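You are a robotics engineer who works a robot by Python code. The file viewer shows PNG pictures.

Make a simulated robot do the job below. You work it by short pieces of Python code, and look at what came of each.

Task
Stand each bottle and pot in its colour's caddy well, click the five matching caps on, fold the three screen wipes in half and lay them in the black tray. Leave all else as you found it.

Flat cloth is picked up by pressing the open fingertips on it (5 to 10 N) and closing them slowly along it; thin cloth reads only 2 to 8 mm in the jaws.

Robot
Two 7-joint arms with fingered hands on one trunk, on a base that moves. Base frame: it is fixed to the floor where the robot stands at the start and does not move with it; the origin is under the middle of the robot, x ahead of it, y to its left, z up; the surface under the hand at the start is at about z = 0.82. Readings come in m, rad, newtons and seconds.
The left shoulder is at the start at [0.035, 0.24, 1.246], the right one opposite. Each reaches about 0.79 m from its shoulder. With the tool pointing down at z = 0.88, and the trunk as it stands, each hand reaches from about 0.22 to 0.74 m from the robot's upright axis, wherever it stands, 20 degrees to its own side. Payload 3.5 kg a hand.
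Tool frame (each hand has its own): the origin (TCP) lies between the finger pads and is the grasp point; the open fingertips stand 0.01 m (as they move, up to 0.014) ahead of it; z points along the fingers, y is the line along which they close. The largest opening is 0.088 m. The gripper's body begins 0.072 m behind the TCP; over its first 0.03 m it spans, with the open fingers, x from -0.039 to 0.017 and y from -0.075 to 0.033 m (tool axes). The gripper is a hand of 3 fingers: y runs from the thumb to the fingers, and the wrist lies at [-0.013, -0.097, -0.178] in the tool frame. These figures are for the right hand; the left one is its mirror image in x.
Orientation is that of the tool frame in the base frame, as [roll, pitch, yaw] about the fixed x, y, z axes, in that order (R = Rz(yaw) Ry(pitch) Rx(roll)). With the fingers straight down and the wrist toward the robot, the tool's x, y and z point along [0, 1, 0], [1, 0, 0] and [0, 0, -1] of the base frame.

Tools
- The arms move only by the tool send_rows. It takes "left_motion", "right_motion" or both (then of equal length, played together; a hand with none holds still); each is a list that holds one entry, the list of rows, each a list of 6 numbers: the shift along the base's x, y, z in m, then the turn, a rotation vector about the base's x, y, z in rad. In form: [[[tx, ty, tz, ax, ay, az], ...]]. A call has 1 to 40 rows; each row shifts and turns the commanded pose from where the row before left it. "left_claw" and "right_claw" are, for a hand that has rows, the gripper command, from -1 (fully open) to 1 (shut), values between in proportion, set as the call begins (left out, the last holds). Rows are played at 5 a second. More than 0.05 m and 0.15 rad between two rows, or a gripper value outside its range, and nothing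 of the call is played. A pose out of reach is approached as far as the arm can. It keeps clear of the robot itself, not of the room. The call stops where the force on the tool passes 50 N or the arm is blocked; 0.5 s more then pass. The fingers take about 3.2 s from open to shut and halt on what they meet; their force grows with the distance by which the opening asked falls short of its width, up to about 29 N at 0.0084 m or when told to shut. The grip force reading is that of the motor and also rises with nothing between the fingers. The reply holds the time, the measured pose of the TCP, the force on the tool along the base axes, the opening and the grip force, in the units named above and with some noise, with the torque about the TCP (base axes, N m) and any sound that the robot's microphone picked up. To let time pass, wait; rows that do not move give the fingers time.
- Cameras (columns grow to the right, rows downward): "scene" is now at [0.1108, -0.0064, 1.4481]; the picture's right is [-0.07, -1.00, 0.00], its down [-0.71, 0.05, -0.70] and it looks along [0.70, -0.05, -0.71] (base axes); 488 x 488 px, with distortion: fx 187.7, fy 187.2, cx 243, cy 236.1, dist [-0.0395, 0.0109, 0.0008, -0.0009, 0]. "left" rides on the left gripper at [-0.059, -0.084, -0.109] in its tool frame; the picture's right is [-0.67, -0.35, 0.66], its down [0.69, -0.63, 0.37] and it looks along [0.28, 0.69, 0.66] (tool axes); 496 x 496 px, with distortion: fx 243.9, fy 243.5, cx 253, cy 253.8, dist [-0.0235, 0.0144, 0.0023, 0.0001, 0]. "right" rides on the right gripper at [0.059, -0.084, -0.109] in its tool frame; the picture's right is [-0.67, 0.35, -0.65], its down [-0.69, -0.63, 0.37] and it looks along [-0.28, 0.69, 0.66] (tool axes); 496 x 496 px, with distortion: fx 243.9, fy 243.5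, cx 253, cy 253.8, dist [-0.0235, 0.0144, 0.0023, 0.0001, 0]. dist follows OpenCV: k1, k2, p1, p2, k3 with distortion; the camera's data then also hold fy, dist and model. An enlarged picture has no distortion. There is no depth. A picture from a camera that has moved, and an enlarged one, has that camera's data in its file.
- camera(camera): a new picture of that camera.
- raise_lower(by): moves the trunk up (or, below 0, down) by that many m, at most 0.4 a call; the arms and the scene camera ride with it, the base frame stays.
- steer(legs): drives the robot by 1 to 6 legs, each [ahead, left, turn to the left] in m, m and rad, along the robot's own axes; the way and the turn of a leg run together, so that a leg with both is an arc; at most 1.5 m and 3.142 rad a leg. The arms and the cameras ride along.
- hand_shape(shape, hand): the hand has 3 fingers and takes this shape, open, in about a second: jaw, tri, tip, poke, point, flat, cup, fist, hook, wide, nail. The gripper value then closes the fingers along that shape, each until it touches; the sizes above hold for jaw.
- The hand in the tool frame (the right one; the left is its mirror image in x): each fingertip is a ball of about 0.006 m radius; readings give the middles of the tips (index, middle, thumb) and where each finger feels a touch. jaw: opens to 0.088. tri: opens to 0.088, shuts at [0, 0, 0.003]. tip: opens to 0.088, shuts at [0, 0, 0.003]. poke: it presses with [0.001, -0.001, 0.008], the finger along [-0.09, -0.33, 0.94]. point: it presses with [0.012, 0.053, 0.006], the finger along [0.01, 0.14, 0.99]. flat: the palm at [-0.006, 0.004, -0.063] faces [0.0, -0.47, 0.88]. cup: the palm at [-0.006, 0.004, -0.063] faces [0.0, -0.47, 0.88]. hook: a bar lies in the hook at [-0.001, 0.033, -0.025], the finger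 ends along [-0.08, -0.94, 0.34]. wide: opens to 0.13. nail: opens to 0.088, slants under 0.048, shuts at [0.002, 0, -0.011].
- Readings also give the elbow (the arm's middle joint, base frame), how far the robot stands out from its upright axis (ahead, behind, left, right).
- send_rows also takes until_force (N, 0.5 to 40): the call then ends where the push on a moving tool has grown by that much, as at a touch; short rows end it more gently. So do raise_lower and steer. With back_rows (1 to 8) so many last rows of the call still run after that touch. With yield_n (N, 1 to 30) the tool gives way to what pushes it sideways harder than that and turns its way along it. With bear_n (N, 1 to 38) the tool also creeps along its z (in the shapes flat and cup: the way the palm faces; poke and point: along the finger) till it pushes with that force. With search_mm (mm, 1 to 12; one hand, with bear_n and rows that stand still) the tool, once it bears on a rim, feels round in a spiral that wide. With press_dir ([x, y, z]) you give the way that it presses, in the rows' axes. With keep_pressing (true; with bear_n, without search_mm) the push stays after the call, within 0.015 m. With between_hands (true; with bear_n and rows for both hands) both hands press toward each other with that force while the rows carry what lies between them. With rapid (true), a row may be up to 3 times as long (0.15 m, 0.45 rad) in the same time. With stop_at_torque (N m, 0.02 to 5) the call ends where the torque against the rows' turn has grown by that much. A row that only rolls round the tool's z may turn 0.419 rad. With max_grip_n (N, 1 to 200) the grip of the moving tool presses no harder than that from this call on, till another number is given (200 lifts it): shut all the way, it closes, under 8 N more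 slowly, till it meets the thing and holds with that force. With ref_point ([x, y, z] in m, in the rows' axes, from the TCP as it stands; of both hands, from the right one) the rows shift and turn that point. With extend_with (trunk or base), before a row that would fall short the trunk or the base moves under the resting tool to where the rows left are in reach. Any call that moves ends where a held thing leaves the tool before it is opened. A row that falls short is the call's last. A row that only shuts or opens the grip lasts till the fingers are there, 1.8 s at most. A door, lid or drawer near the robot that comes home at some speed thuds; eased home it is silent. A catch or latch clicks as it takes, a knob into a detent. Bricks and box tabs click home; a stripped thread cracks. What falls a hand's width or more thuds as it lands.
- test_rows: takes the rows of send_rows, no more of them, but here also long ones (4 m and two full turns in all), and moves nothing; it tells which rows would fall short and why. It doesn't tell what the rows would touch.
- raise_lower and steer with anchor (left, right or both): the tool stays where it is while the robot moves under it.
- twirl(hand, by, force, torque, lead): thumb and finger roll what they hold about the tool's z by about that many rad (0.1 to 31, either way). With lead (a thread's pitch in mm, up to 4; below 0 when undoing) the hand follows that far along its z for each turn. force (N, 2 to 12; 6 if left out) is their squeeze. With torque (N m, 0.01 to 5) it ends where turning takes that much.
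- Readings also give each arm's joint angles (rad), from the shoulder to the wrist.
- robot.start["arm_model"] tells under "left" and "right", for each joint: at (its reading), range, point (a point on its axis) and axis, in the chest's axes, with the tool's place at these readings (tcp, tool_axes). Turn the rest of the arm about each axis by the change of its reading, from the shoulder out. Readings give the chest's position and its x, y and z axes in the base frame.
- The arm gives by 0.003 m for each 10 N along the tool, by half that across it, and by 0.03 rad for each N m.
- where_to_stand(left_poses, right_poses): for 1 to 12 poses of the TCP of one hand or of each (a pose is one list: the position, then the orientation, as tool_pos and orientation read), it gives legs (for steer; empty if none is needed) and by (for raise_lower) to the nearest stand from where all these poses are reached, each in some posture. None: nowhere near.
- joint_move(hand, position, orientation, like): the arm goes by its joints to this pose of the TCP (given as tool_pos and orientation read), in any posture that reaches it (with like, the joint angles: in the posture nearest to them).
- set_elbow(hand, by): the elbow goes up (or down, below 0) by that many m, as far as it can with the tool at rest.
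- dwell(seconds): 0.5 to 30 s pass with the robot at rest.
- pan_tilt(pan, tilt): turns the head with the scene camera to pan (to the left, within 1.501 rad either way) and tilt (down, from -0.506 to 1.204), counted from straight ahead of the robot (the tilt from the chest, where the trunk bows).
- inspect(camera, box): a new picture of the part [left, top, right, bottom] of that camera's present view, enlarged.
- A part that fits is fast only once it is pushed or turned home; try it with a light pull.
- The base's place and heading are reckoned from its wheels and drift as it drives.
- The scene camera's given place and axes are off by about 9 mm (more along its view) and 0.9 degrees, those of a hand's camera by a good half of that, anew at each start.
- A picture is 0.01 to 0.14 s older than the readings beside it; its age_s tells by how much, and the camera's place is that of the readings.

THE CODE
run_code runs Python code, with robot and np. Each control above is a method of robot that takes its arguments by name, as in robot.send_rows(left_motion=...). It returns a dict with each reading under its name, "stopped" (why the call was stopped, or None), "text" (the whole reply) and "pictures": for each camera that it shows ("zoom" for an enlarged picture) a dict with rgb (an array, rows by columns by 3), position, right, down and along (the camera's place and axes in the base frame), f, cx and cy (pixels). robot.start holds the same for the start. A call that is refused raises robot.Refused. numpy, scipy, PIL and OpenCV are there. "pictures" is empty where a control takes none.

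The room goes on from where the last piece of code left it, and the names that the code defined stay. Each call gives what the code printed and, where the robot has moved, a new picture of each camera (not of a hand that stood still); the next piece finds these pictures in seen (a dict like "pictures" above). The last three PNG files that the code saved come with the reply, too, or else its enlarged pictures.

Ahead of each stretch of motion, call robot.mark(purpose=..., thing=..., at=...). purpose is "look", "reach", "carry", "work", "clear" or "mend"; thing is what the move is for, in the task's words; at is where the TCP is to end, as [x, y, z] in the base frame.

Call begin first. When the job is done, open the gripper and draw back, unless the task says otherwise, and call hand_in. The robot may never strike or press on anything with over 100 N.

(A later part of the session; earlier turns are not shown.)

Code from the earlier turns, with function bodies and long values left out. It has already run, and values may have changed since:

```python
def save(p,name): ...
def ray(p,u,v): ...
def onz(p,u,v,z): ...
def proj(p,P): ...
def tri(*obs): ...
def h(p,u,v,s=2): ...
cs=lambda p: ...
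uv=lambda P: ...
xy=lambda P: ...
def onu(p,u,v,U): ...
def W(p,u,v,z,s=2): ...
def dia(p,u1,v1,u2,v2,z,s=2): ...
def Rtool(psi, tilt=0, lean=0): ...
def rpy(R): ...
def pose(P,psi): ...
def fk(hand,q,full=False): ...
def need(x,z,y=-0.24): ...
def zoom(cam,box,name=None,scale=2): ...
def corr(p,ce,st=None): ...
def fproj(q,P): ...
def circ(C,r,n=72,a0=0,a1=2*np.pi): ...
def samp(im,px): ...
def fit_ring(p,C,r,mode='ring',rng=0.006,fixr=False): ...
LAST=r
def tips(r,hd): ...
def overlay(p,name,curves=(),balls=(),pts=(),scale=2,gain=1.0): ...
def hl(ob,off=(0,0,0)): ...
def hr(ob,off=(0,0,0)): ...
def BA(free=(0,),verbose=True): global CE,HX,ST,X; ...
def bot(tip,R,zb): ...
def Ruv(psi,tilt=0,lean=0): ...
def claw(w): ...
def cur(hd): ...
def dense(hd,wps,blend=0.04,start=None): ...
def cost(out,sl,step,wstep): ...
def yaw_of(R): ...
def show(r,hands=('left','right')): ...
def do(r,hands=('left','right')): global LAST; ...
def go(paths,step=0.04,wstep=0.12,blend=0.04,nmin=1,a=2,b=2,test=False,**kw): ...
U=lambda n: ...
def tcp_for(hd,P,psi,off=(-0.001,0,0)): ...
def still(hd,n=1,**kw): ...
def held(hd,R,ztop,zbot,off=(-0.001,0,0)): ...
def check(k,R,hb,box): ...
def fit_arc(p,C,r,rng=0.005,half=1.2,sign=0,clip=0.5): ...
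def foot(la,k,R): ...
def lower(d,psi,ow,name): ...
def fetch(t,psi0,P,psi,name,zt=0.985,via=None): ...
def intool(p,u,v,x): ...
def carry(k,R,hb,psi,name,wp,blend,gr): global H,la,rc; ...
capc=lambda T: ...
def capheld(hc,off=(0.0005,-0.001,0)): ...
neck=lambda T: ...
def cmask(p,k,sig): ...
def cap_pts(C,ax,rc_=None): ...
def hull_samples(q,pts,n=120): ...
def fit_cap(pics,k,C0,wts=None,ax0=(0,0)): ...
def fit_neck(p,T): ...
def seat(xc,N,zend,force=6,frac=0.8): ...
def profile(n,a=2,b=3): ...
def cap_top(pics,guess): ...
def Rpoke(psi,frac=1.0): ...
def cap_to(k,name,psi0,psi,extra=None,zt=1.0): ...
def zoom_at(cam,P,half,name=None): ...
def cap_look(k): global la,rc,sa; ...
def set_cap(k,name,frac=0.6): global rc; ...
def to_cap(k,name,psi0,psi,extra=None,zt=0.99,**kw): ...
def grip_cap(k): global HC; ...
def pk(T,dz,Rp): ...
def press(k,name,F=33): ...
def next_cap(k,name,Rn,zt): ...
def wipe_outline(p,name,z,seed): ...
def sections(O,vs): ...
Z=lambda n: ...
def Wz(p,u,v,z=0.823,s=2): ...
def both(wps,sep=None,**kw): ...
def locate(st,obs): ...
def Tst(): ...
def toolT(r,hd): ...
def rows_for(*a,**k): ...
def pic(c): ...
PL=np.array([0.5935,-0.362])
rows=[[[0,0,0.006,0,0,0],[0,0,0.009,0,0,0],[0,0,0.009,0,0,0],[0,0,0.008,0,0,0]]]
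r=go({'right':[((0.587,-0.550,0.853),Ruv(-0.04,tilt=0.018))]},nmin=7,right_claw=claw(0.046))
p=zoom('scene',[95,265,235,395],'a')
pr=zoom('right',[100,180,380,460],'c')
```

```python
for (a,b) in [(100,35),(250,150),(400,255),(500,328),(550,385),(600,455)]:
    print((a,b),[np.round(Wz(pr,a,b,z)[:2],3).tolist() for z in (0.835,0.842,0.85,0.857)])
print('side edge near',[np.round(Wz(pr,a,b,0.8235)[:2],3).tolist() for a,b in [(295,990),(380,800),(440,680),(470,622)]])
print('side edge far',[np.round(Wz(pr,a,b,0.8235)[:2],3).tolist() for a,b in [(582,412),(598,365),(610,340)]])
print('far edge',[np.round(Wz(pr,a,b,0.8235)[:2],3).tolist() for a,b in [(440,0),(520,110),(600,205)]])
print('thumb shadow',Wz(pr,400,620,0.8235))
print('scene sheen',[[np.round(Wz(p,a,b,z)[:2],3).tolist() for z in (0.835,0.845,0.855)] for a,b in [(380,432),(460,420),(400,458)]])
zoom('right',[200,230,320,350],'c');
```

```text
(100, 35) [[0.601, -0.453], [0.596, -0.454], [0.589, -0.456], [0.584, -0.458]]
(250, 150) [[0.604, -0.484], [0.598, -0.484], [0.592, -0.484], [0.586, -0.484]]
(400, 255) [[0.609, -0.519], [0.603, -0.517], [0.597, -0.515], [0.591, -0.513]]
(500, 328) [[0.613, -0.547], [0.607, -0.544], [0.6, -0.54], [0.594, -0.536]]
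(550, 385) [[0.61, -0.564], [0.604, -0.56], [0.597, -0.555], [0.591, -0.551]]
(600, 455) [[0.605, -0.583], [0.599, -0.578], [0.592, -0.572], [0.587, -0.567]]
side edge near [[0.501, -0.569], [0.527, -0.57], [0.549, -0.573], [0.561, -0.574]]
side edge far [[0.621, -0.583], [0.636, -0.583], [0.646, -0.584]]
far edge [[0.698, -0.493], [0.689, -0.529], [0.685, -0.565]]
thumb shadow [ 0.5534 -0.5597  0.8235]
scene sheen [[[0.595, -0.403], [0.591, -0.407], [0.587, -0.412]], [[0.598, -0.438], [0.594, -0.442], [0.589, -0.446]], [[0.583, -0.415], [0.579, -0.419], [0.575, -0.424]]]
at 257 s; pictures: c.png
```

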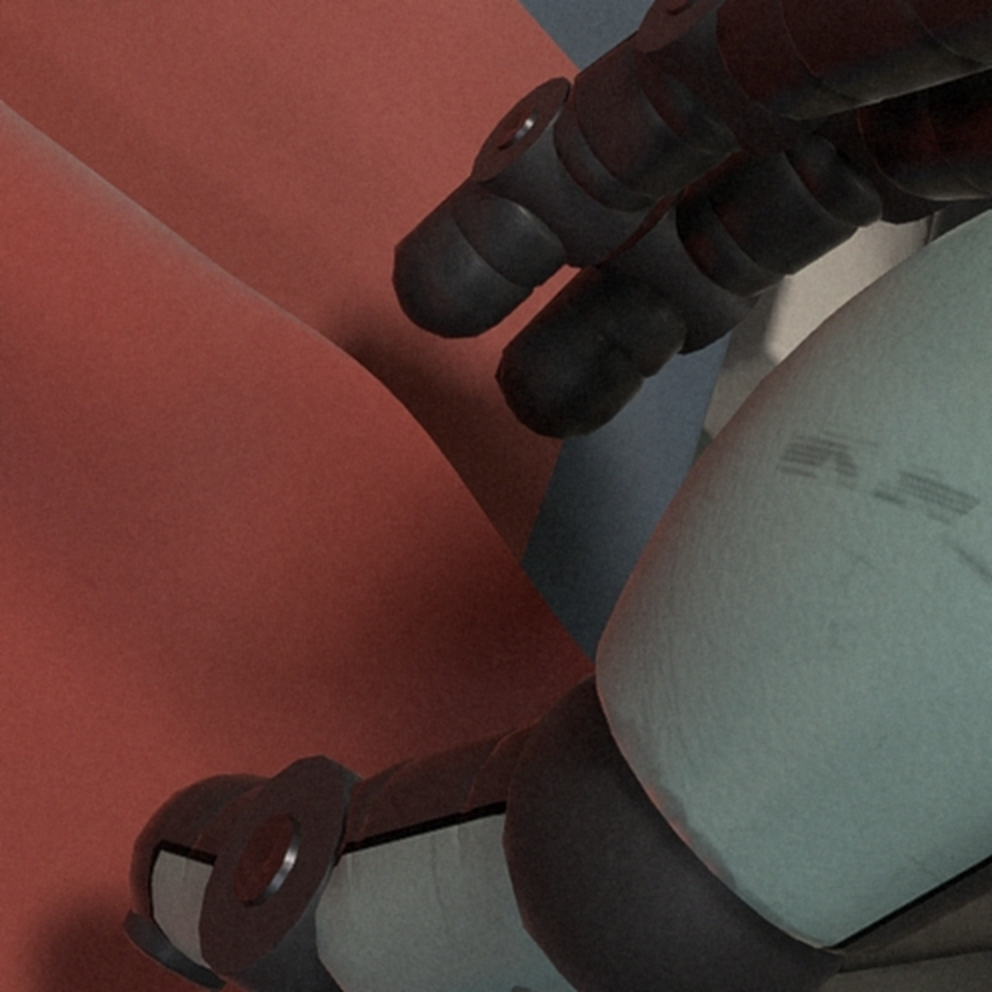

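```python
robot.mark(purpose='mend',thing='red wipe',at=list(xy((0.586,-0.551,0.830))))
r=go({'right':[((0.586,-0.551,0.8305),Ruv(-0.04,tilt=0.012))]},step=0.01,a=1,b=2)
r=still('right',4,bear_n=5)
r=still('right',7,bear_n=5,right_claw=claw(0.082))
print(r['right_fingertips'])
p=zoom('scene',[95,265,235,395],'a')
```

```text
t 258.0 stopped None
right uv [ 0.5863 -0.5508  0.8307] yaw -0.041 zax [ 0.014  0.001 -1.   ] F [1.4 0.3 1.7] open 0.0452 grip 0.1 elbow [ 0.487 -0.843  1.028] q [0.859, -0.023, -1.388, 1.503, 0.773, -2.019, 2.334]
  > right joints allow a turn about the tool's z of: [0.349, -1.571]
t 259.2 stopped None
right uv [ 0.586  -0.5507  0.8301] yaw -0.041 zax [ 0.013  0.003 -1.   ] F [2.  0.8 4.4] open 0.0452 grip 0.0 elbow [ 0.487 -0.843  1.028] q [0.859, -0.023, -1.388, 1.501, 0.773, -2.016, 2.332]
  > left_mean force: [-0.63, 0.11, -0.91]
  > right_mean force: [1.48, 1.13, 3.36]
  > right joints allow a turn about the tool's z of: [0.349, -1.571]
t 261.6 stopped None
right uv [ 0.5848 -0.5503  0.8292] yaw -0.039 zax [ 0.016  0.001 -1.   ] F [-1.9  0.7  5.8] open 0.0832 grip 0.1 elbow [ 0.487 -0.842  1.027] q [0.857, -0.024, -1.391, 1.497, 0.768, -2.012, 2.334]
  > left_mean force: [-0.93, -0.46, -0.37]
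  > right_mean force: [-1.59, 0.74, 5.26]
  > right joints allow a turn about the tool's z of: [0.349, -1.571]
[[0.0057, 0.0468, 0.0035], [-0.0091, 0.0469, 0.0033], [0.0005, -0.0479, 0.0013]]
at 262 s; pictures: scene, right, a.png
```

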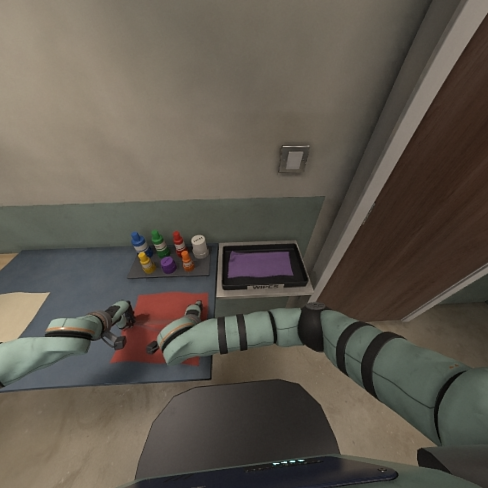

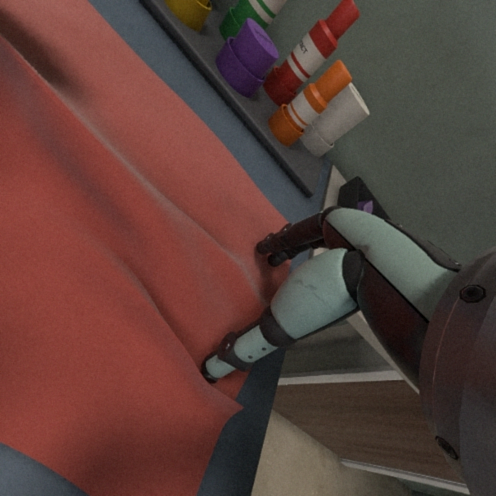

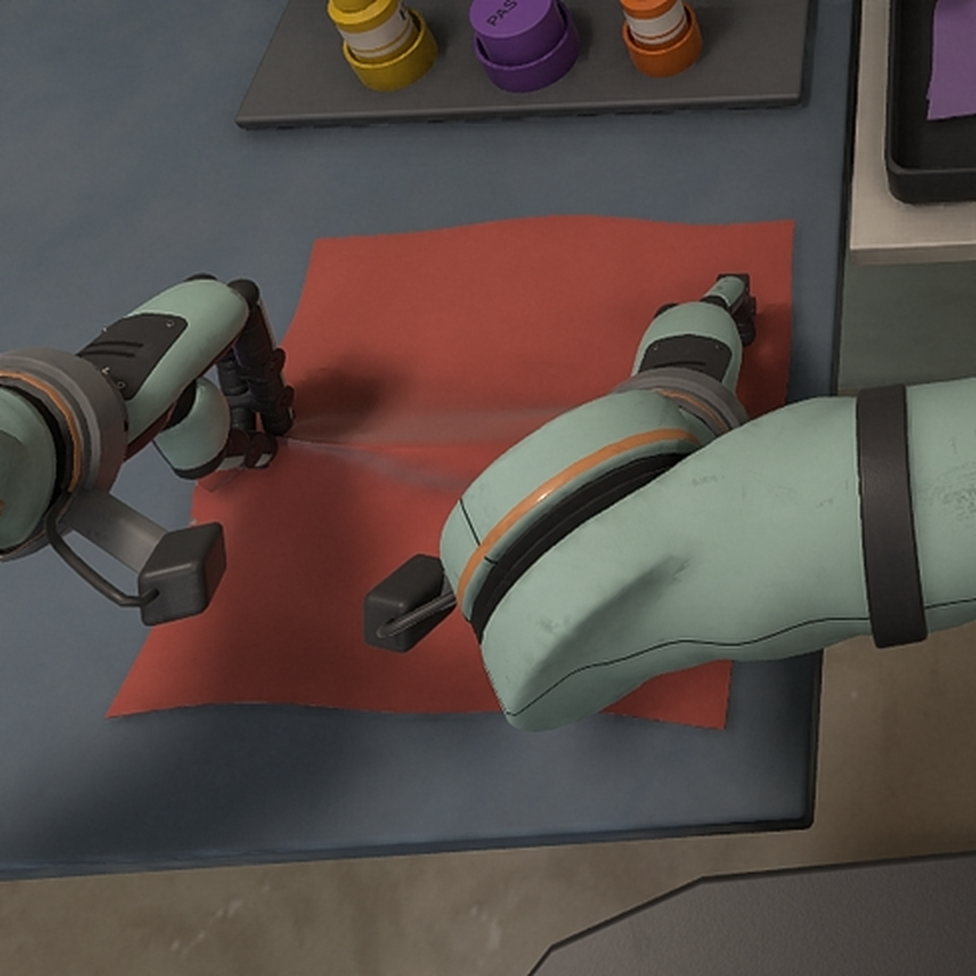

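```python
for nm,(a,b) in dict(fl=(314,239),fr=(795,220),nl=(106,717),nr=(724,729),f2=(720,224),n2=(650,720)).items(): print(nm,Wz(p,a,b,0.823))
pr=zoom('right',[130,220,350,440],'c')
```

```text
fl [ 0.699  -0.3349  0.823 ]
fr [ 0.6934 -0.5818  0.823 ]
nl [ 0.4934 -0.3207  0.823 ]
nr [ 0.4727 -0.5677  0.823 ]
f2 [ 0.6937 -0.5429  0.823 ]
n2 [ 0.4777 -0.5379  0.823 ]
at 262 s; pictures: c.png
```

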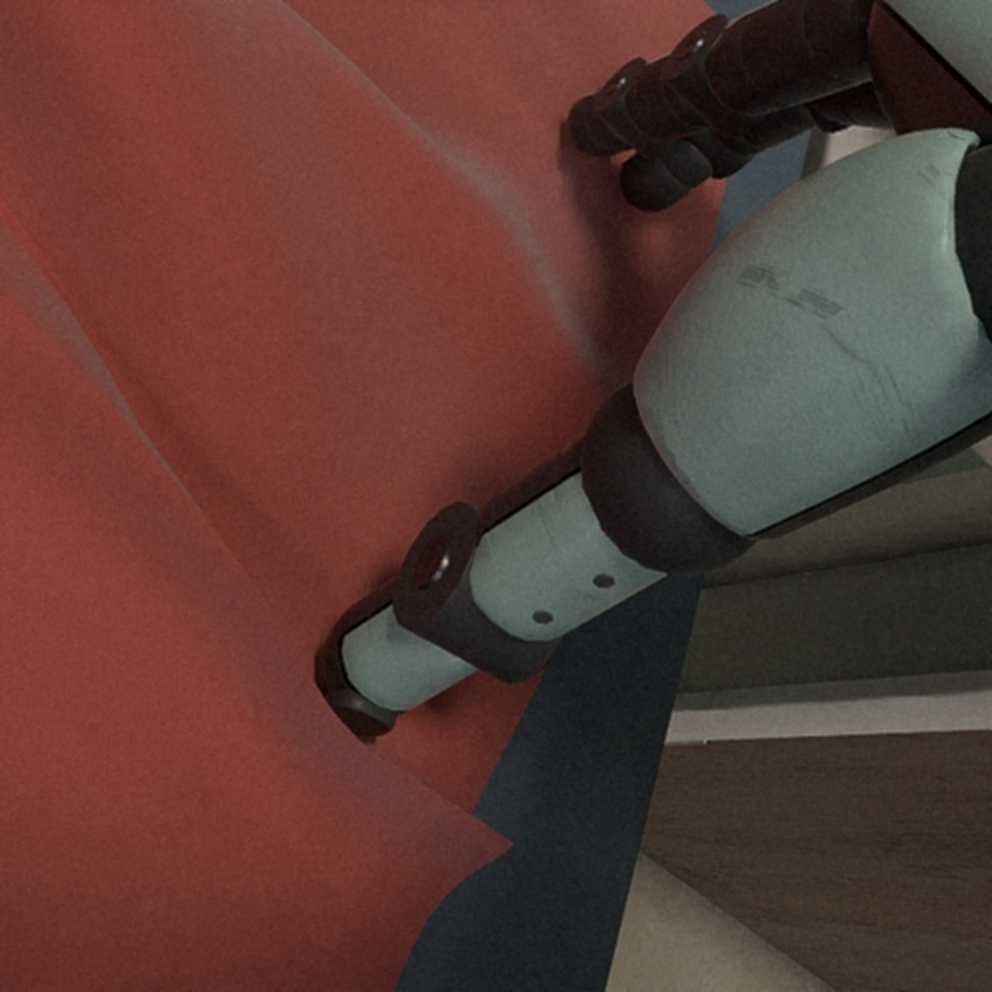

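```python
robot.mark(purpose='mend',thing='red wipe',at=list(xy((0.578,-0.549,0.830))))
RR=Ruv(-0.04,tilt=0.022)
r=do(robot.send_rows(right_motion=[[[0,0,0.008,0,0,0],[0,0,0.009,0,0,0]]]),['right'])
r=go({'right':[((0.578,-0.549,0.847),RR)]},nmin=7,right_claw=claw(0.035))
pr=zoom('right',[130,220,350,440],'c')
r=go({'right':[((0.578,-0.549,0.8305),RR)]},step=0.01,a=1,b=2)
r=still('right',6,bear_n=7)
print(r['right_fingertips'],r['right_ft_torque'])
pr=zoom('right',[130,220,350,440],'d')
```

```text
t 262.5 stopped None
right uv [ 0.5861 -0.5506  0.8451] yaw -0.041 zax [ 0.014  0.001 -1.   ] F [ 0.3 -0.5  0. ] open 0.0834 grip 0.1 elbow [ 0.486 -0.843  1.027] q [0.852, -0.023, -1.351, 1.541, 0.794, -2.079, 2.332]
  > right joints allow a turn about the tool's z of: [0.349, -1.571]
t 265.0 stopped None
right uv [ 0.578  -0.5494  0.8472] yaw -0.041 zax [ 0.021  0.001 -1.   ] F [ 2.2  0.6 -0.1] open 0.0344 grip 0.2 elbow [ 0.489 -0.841  1.029] q [0.866, -0.024, -1.379, 1.562, 0.826, -2.117, 2.388]
  > right joints allow a turn about the tool's z of: [0.349, -1.571]
t 266.2 stopped None
right uv [ 0.5774 -0.5485  0.8308] yaw -0.041 zax [ 0.021  0.001 -1.   ] F [-0.2  0.5  2.9] open 0.0344 grip 0.1 elbow [ 0.492 -0.838  1.034] q [0.89, -0.026, -1.438, 1.513, 0.815, -2.04, 2.403]
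  > right joints allow a turn about the tool's z of: [0.349, -1.92]
t 267.6 stopped None
right uv [ 0.5777 -0.5483  0.8302] yaw -0.041 zax [ 0.023  0.001 -1.   ] F [0.8 0.1 5.9] open 0.0357 grip 0.1 elbow [ 0.492 -0.838  1.034] q [0.89, -0.03, -1.438, 1.508, 0.812, -2.037, 2.402]
  > left_mean force: [0.26, -1.12, -0.34]
  > right_mean force: [-0.01, 0.34, 6.33]
  > right joints allow a turn about the tool's z of: [0.349, -1.92]
[[0.0054, 0.0235, 0.0027], [-0.0088, 0.0231, 0.003], [-0.0005, -0.0239, 0.0023]] [-0.02, 0.24, 0.11]
at 268 s; pictures: scene, right, c.png, d.png
```

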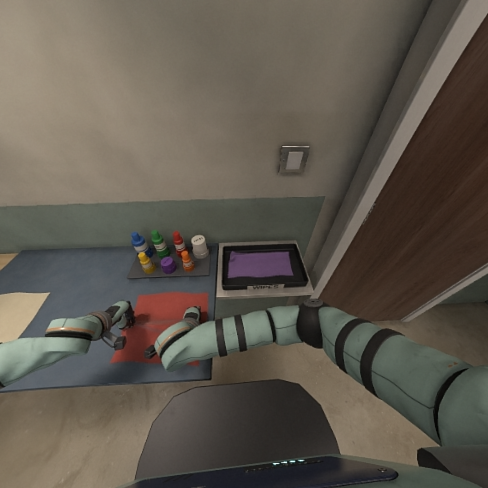

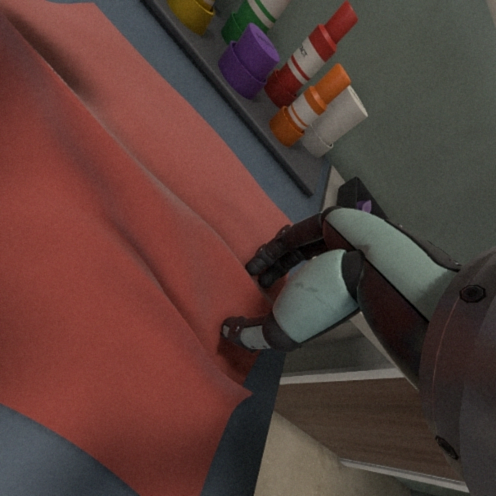

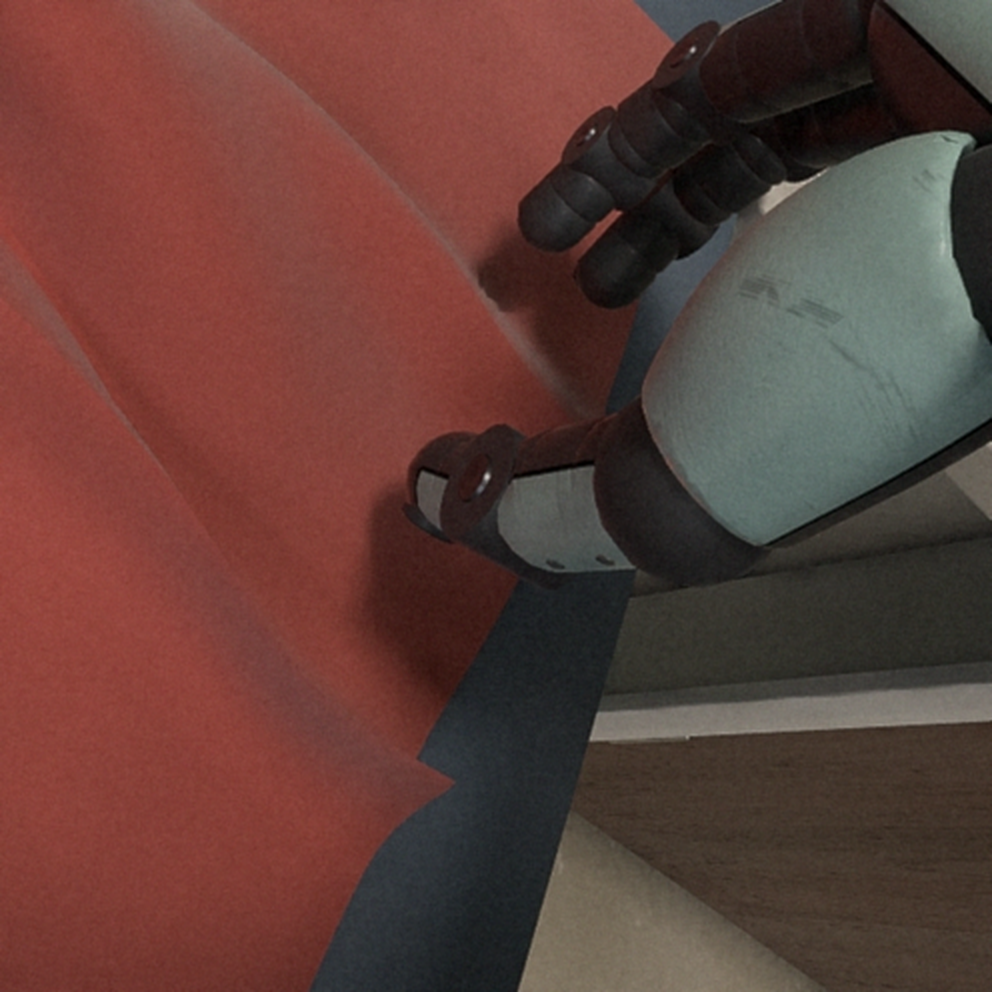

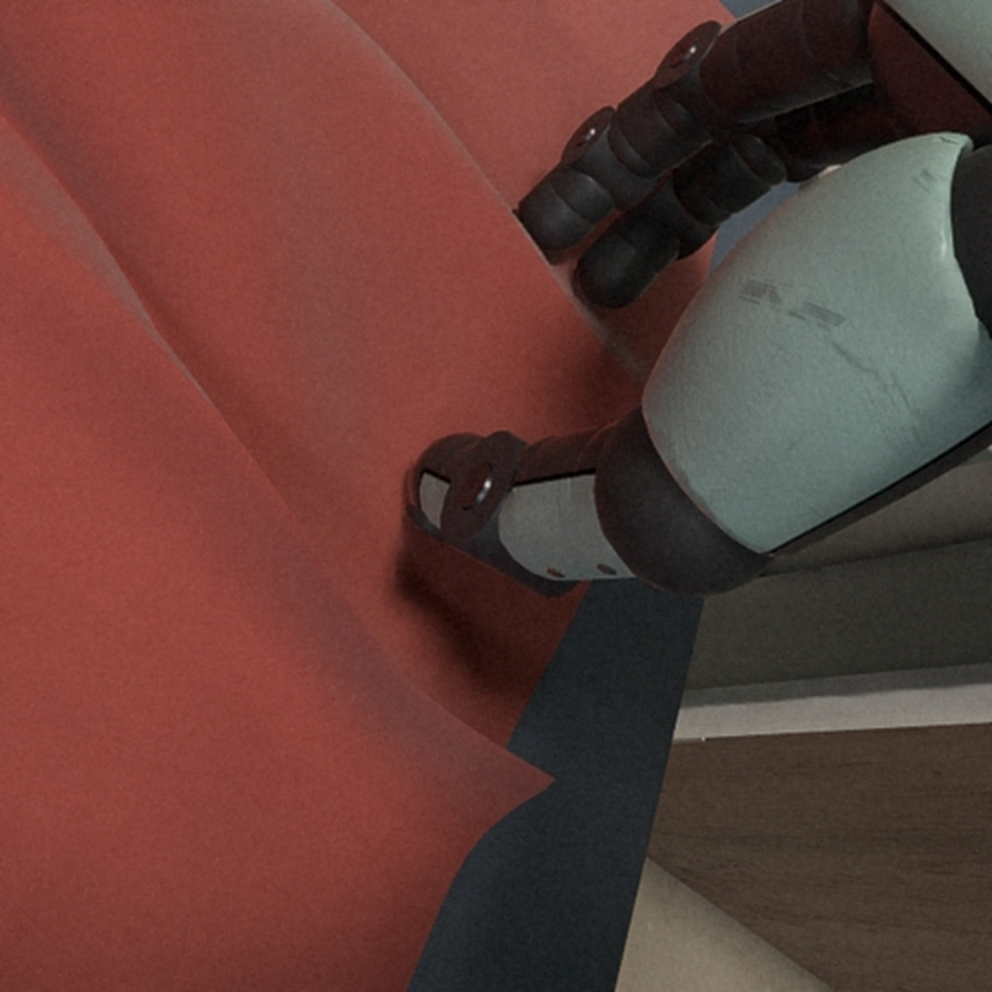

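```python
robot.mark(purpose='work',thing='red wipe',at=list(xy((0.578,-0.549,0.860))))
r=still('right',9,bear_n=7,right_claw=1,max_grip_n=200)
print(r['right_fingertips'])
r=go({'right':[((0.579,-0.549,0.860),RR)]},step=0.012,a=2,b=1)
print(r['right_fingertips'])
p=zoom('scene',[95,265,235,395],'a'); pr=zoom('right',[130,220,350,440],'c')
```

```text
t 272.0 stopped None
right uv [ 0.5782 -0.5483  0.8286] yaw -0.041 zax [ 0.028 -0.001 -1.   ] F [ 1.3 -1.   6.5] open 0.0 grip 29.4 elbow [ 0.491 -0.838  1.033] q [0.888, -0.031, -1.442, 1.501, 0.803, -2.032, 2.4]
  > left_mean force: [-0.71, -0.81, -0.31]
  > right_mean force: [1.71, -0.76, 6.89]
  > right joints allow a turn about the tool's z of: [0.349, -1.92]
[[0.0035, -0.0064, -0.0006], [-0.0091, -0.0052, 0.0008], [-0.0025, -0.0051, -0.0012]]
t 272.8 stopped stopped in row 3 (right hand): the held thing left the tool; the commanded pose is now the measured one
right uv [ 0.578  -0.5484  0.8371] yaw -0.041 zax [ 0.028  0.001 -1.   ] F [ 1.  -0.4 -1.9] open 0.0 grip 28.6 elbow [ 0.491 -0.839  1.033] q [0.883, -0.028, -1.419, 1.531, 0.815, -2.07, 2.402]
  > right joints allow a turn about the tool's z of: [0.349, -1.92]
  > stopped in row 3 (right hand): the held thing left the tool; the commanded pose is now the measured one
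[[0.0035, -0.0064, -0.0006], [-0.0091, -0.0052, 0.0008], [-0.0022, -0.0038, -0.0012]]
at 273 s; pictures: scene, right, a.png, c.png
```

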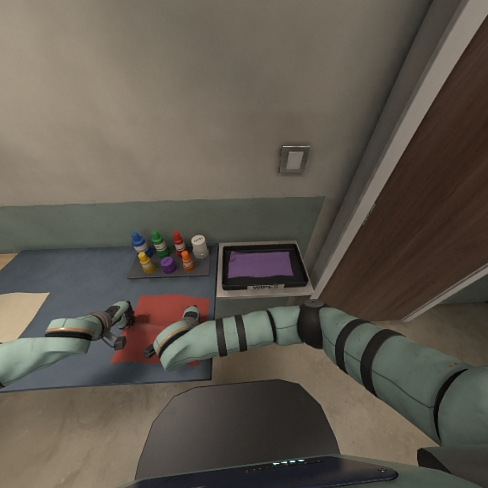

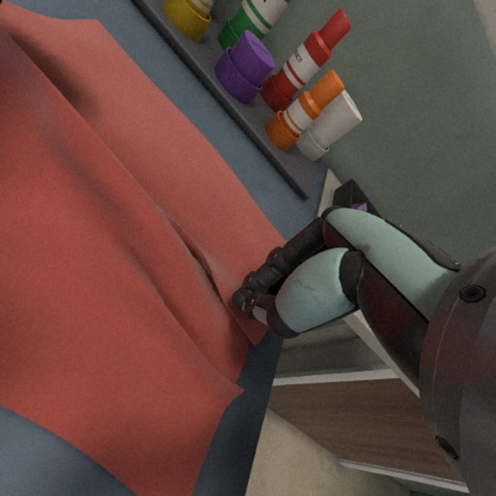

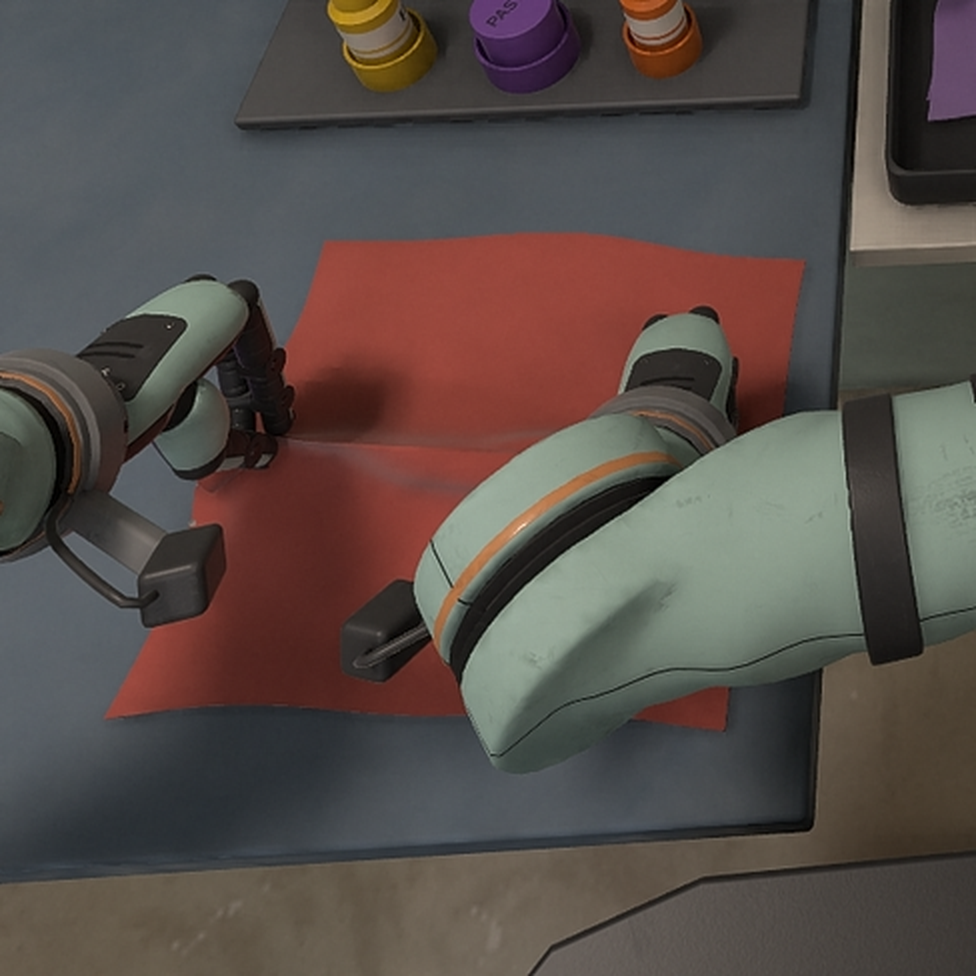

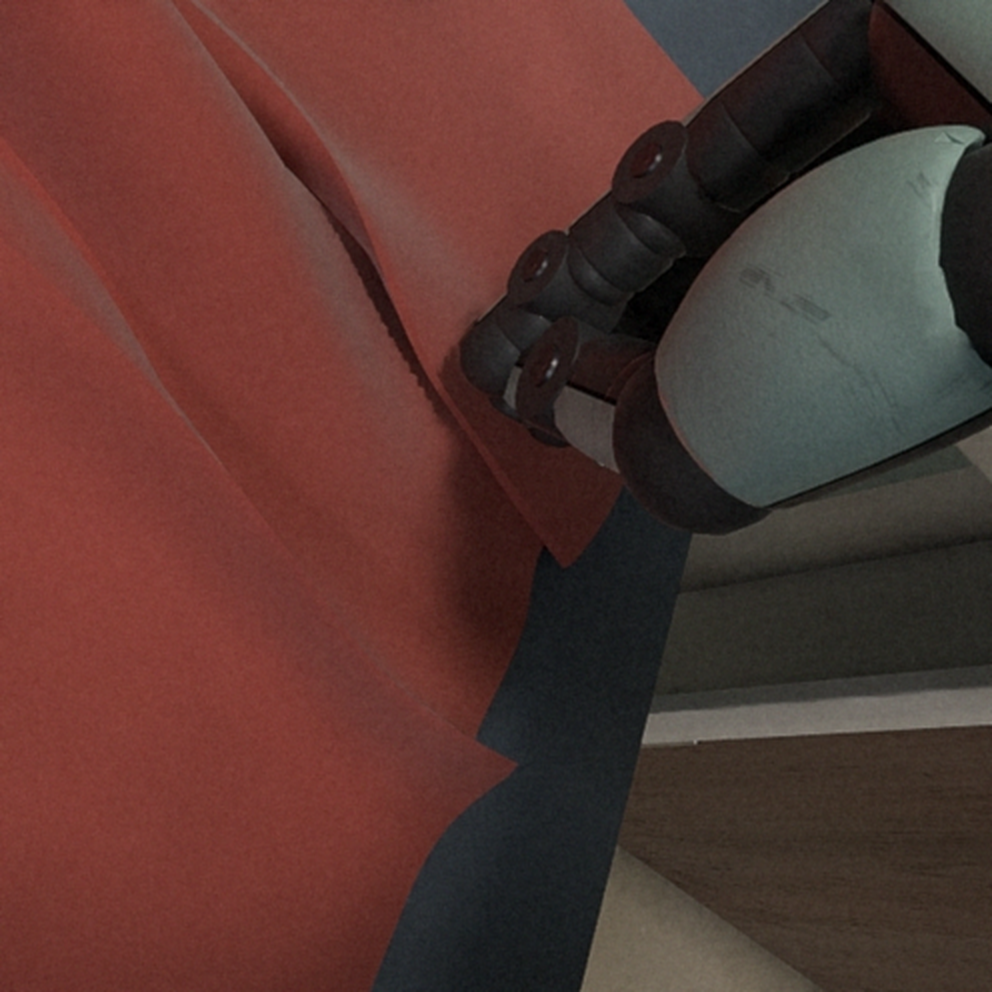

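```python
print(Wz(p,805,262,0.823),Wz(p,730,258,0.823))
robot.mark(purpose='mend',thing='red wipe',at=list(xy((0.656,-0.535,0.835))))
Rf=Ruv(-0.04,tilt=-0.12)
r=go({'right':[((0.59,-0.55,0.862),Ruv(-0.04,tilt=-0.04))]},step=0.015,a=1,b=1)
r=go({'right':[((0.611,-0.555,0.858),Rf),((0.611,-0.555,0.838),Rf)]},nmin=11,blend=0.012,right_claw=claw(0.072))
r=still('right',5,bear_n=5)
print(r['right_fingertips'],[np.round(uv(t),4) for t in tips(LAST,'right')])
p=zoom('scene',[95,265,235,395],'a')
```

```text
[ 0.6704 -0.5882  0.823 ] [ 0.6751 -0.5499  0.823 ]
t 273.8 stopped None
right uv [ 0.5903 -0.55    0.8623] yaw -0.041 zax [-0.041  0.002 -0.999] F [0.5 0.6 0.5] open 0.0 grip 22.7 elbow [ 0.499 -0.843  1.039] q [0.904, -0.01, -1.314, 1.562, 0.918, -2.115, 2.34]
  > right joints allow a turn about the tool's z of: [0.349, -1.396]
t 276.2 stopped None
right uv [ 0.6106 -0.5549  0.8379] yaw -0.041 zax [-0.116  0.008 -0.993] F [-0.3  2.1  0.2] open 0.0737 grip 0.1 elbow [ 0.507 -0.847  1.047] q [0.935, 0.012, -1.312, 1.447, 0.925, -1.922, 2.217]
  > right joints allow a turn about the tool's z of: [0.524, -1.396]
t 277.7 stopped None
right uv [ 0.6104 -0.5552  0.8347] yaw -0.043 zax [-0.111  0.008 -0.994] F [-0.2 -1.   4.9] open 0.0701 grip 0.0 elbow [ 0.506 -0.846  1.046] q [0.932, 0.009, -1.319, 1.438, 0.911, -1.911, 2.217]
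  > left_mean force: [-0.73, -0.73, -0.14]
  > right_mean force: [-0.21, 0.29, 3.3]
  > right joints allow a turn about the tool's z of: [0.524, -1.396]
[[0.0057, 0.0422, 0.0029], [-0.009, 0.0419, 0.0028], [0.0, -0.0427, 0.0022]] [array([ 0.6522, -0.5513,  0.8271]), array([ 0.6513, -0.5659,  0.8272]), array([ 0.5677, -0.5534,  0.8373])]
at 278 s; pictures: scene, right, a.png
```

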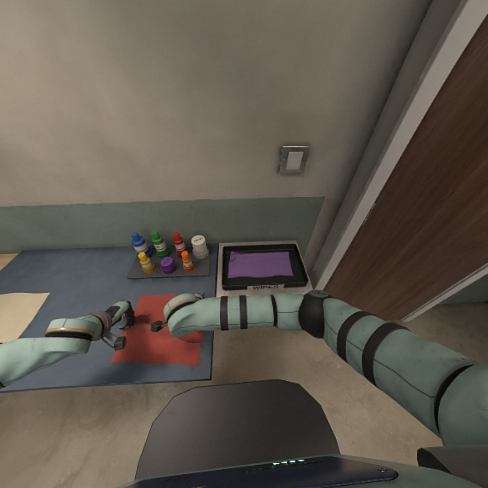

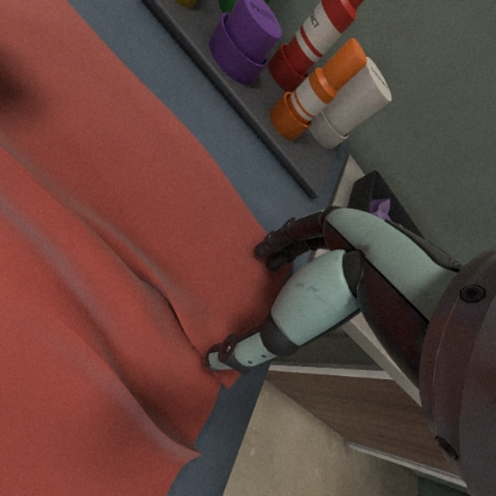

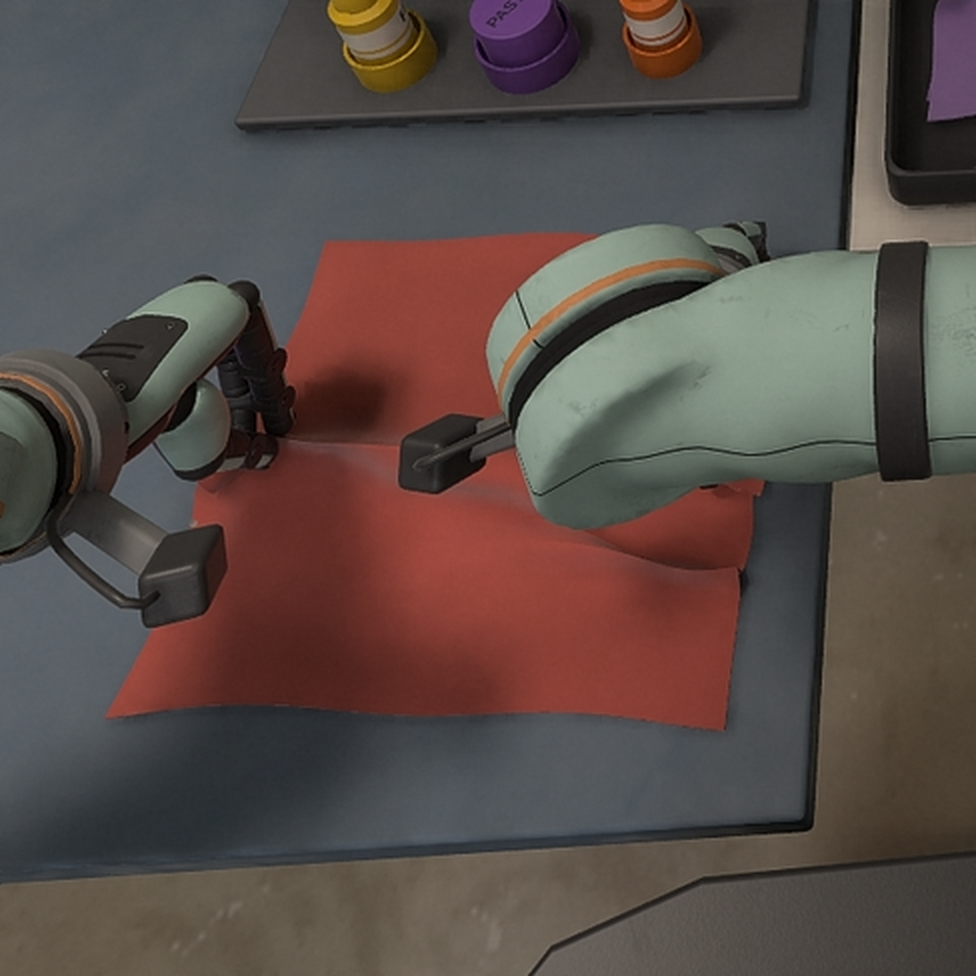

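```python
d=xy((0.05,0.021,0))-xy((0,0,0))
w=np.array([0.5,1,1,1,1,1,1,1,0.5]); w/=w.sum()
r=do(robot.send_rows(right_motion=[[[d[0]*k,d[1]*k,0,0,0,0] for k in w]],bear_n=5),['right'])
p=zoom('scene',[95,265,235,395],'a')
```

```text
t 280.0 stopped None
right uv [ 0.6594 -0.5335  0.8347] yaw -0.037 zax [-0.115  0.004 -0.993] F [-2.7  0.7  6.5] open 0.0712 grip 0.1 elbow [ 0.514 -0.815  1.069] q [1.033, -0.075, -1.278, 1.168, 0.892, -1.71, 2.037]
  > right joints allow a turn about the tool's z of: [0.349, -1.92]
at 280 s; pictures: scene, right, a.png
```

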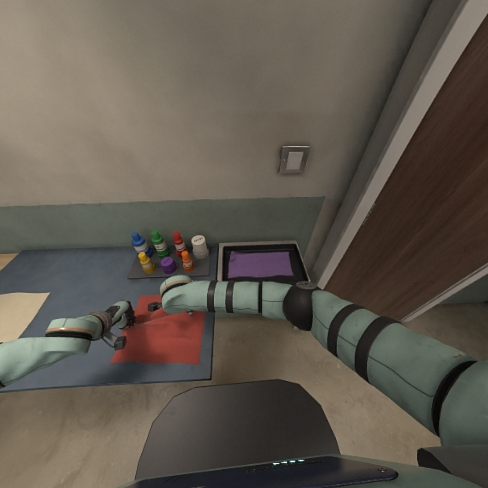

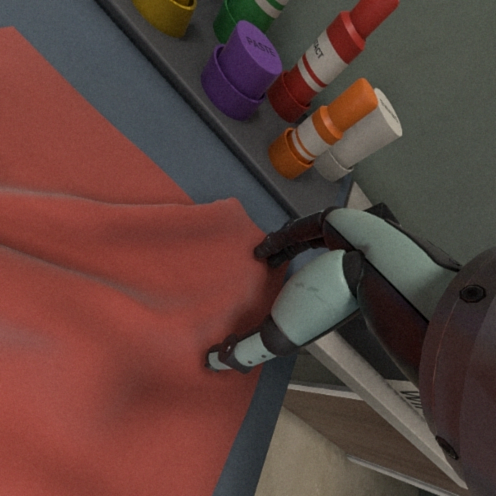

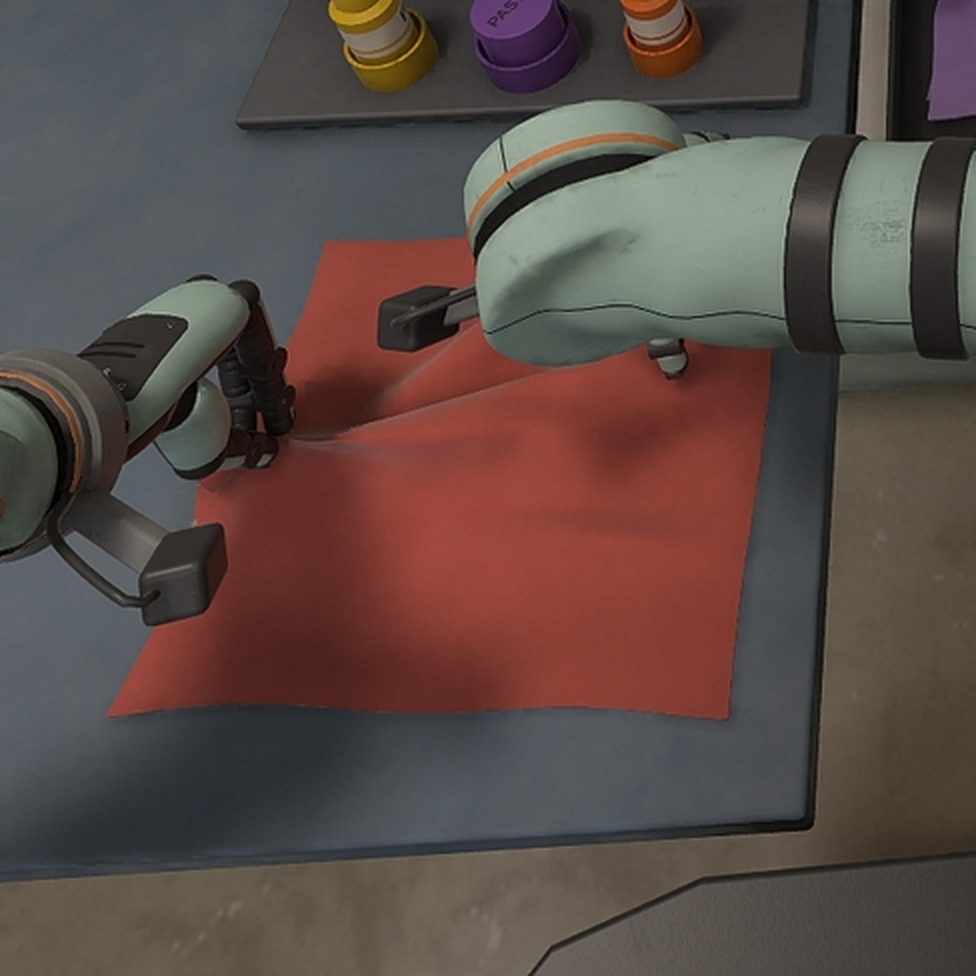

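```python
for nm,(a,b) in dict(nr=(728,719),n2=(670,714),s1=(750,520),s2=(770,360)).items(): print(nm,Wz(p,a,b,0.823))
robot.mark(purpose='reach',thing='red wipe',at=list(xy((0.600,-0.542,0.830))))
RR=Ruv(-0.02,tilt=0.012)
r=go({'right':[((0.655,-0.534,0.856),Ruv(-0.035,tilt=-0.09)),((0.600,-0.542,0.856),RR),((0.600,-0.542,0.8315),RR)]},step=0.022,blend=0.015,a=1,b=2)
r=still('right',6,bear_n=8)
print(r['right_fingertips'],r['right_ft_torque'])
p0=zoom('scene',[95,265,235,395],'a')
robot.mark(purpose='work',thing='red wipe',at=list(xy((0.600,-0.542,0.830))))
r=still('right',8,bear_n=8,right_claw=claw(0.028))
print(r['right_fingertips'],r['right_ft_torque'])
p=zoom('scene',[95,265,235,395],'b'); pr=zoom('right',[130,220,350,440],'c')
```

```text
nr [ 0.4765 -0.5686  0.823 ]
n2 [ 0.4797 -0.5452  0.823 ]
s1 [ 0.55   -0.5708  0.823 ]
s2 [ 0.621  -0.5741  0.823 ]
t 281.8 stopped None
right uv [ 0.6003 -0.5427  0.8298] yaw -0.023 zax [ 0.007  0.002 -1.   ] F [0.8 1.4 1. ] open 0.0705 grip 0.0 elbow [ 0.506 -0.834  1.051] q [0.969, -0.026, -1.443, 1.436, 0.841, -1.922, 2.34]
  > right joints allow a turn about the tool's z of: [0.349, -1.571]
t 283.2 stopped None
right uv [ 0.6006 -0.5419  0.8297] yaw -0.023 zax [ 0.013  0.002 -1.   ] F [1.8 0.3 9.8] open 0.0737 grip 0.1 elbow [ 0.506 -0.833  1.051] q [0.969, -0.031, -1.445, 1.429, 0.834, -1.916, 2.339]
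  > left_mean force: [0.08, -0.82, 0.05]
  > right_mean force: [1.29, 0.97, 7.7]
  > right joints allow a turn about the tool's z of: [0.349, -1.571]
[[0.0057, 0.0422, 0.0029], [-0.0099, 0.0416, 0.0034], [0.0, -0.0426, 0.003]] [-0.22, 0.18, 0.14]
t 286.3 stopped None
right uv [ 0.6008 -0.5425  0.8305] yaw -0.023 zax [ 0.007  0.002 -1.   ] F [ 1.9 -0.2  7.6] open 0.0125 grip 0.5 elbow [ 0.506 -0.833  1.051] q [0.969, -0.03, -1.44, 1.433, 0.838, -1.918, 2.335]
  > left_mean force: [-1.26, -0.59, 0.44]
  > right_mean force: [1.29, 0.0, 8.06]
  > right joints allow a turn about the tool's z of: [0.349, -1.571]
[[0.0051, 0.0034, 0.0011], [-0.0093, 0.0192, 0.003], [-0.0003, -0.0109, 0.0019]] [-0.17, 0.17, -0.12]
at 287 s; pictures: scene, right, a.png, b.png, c.png
```

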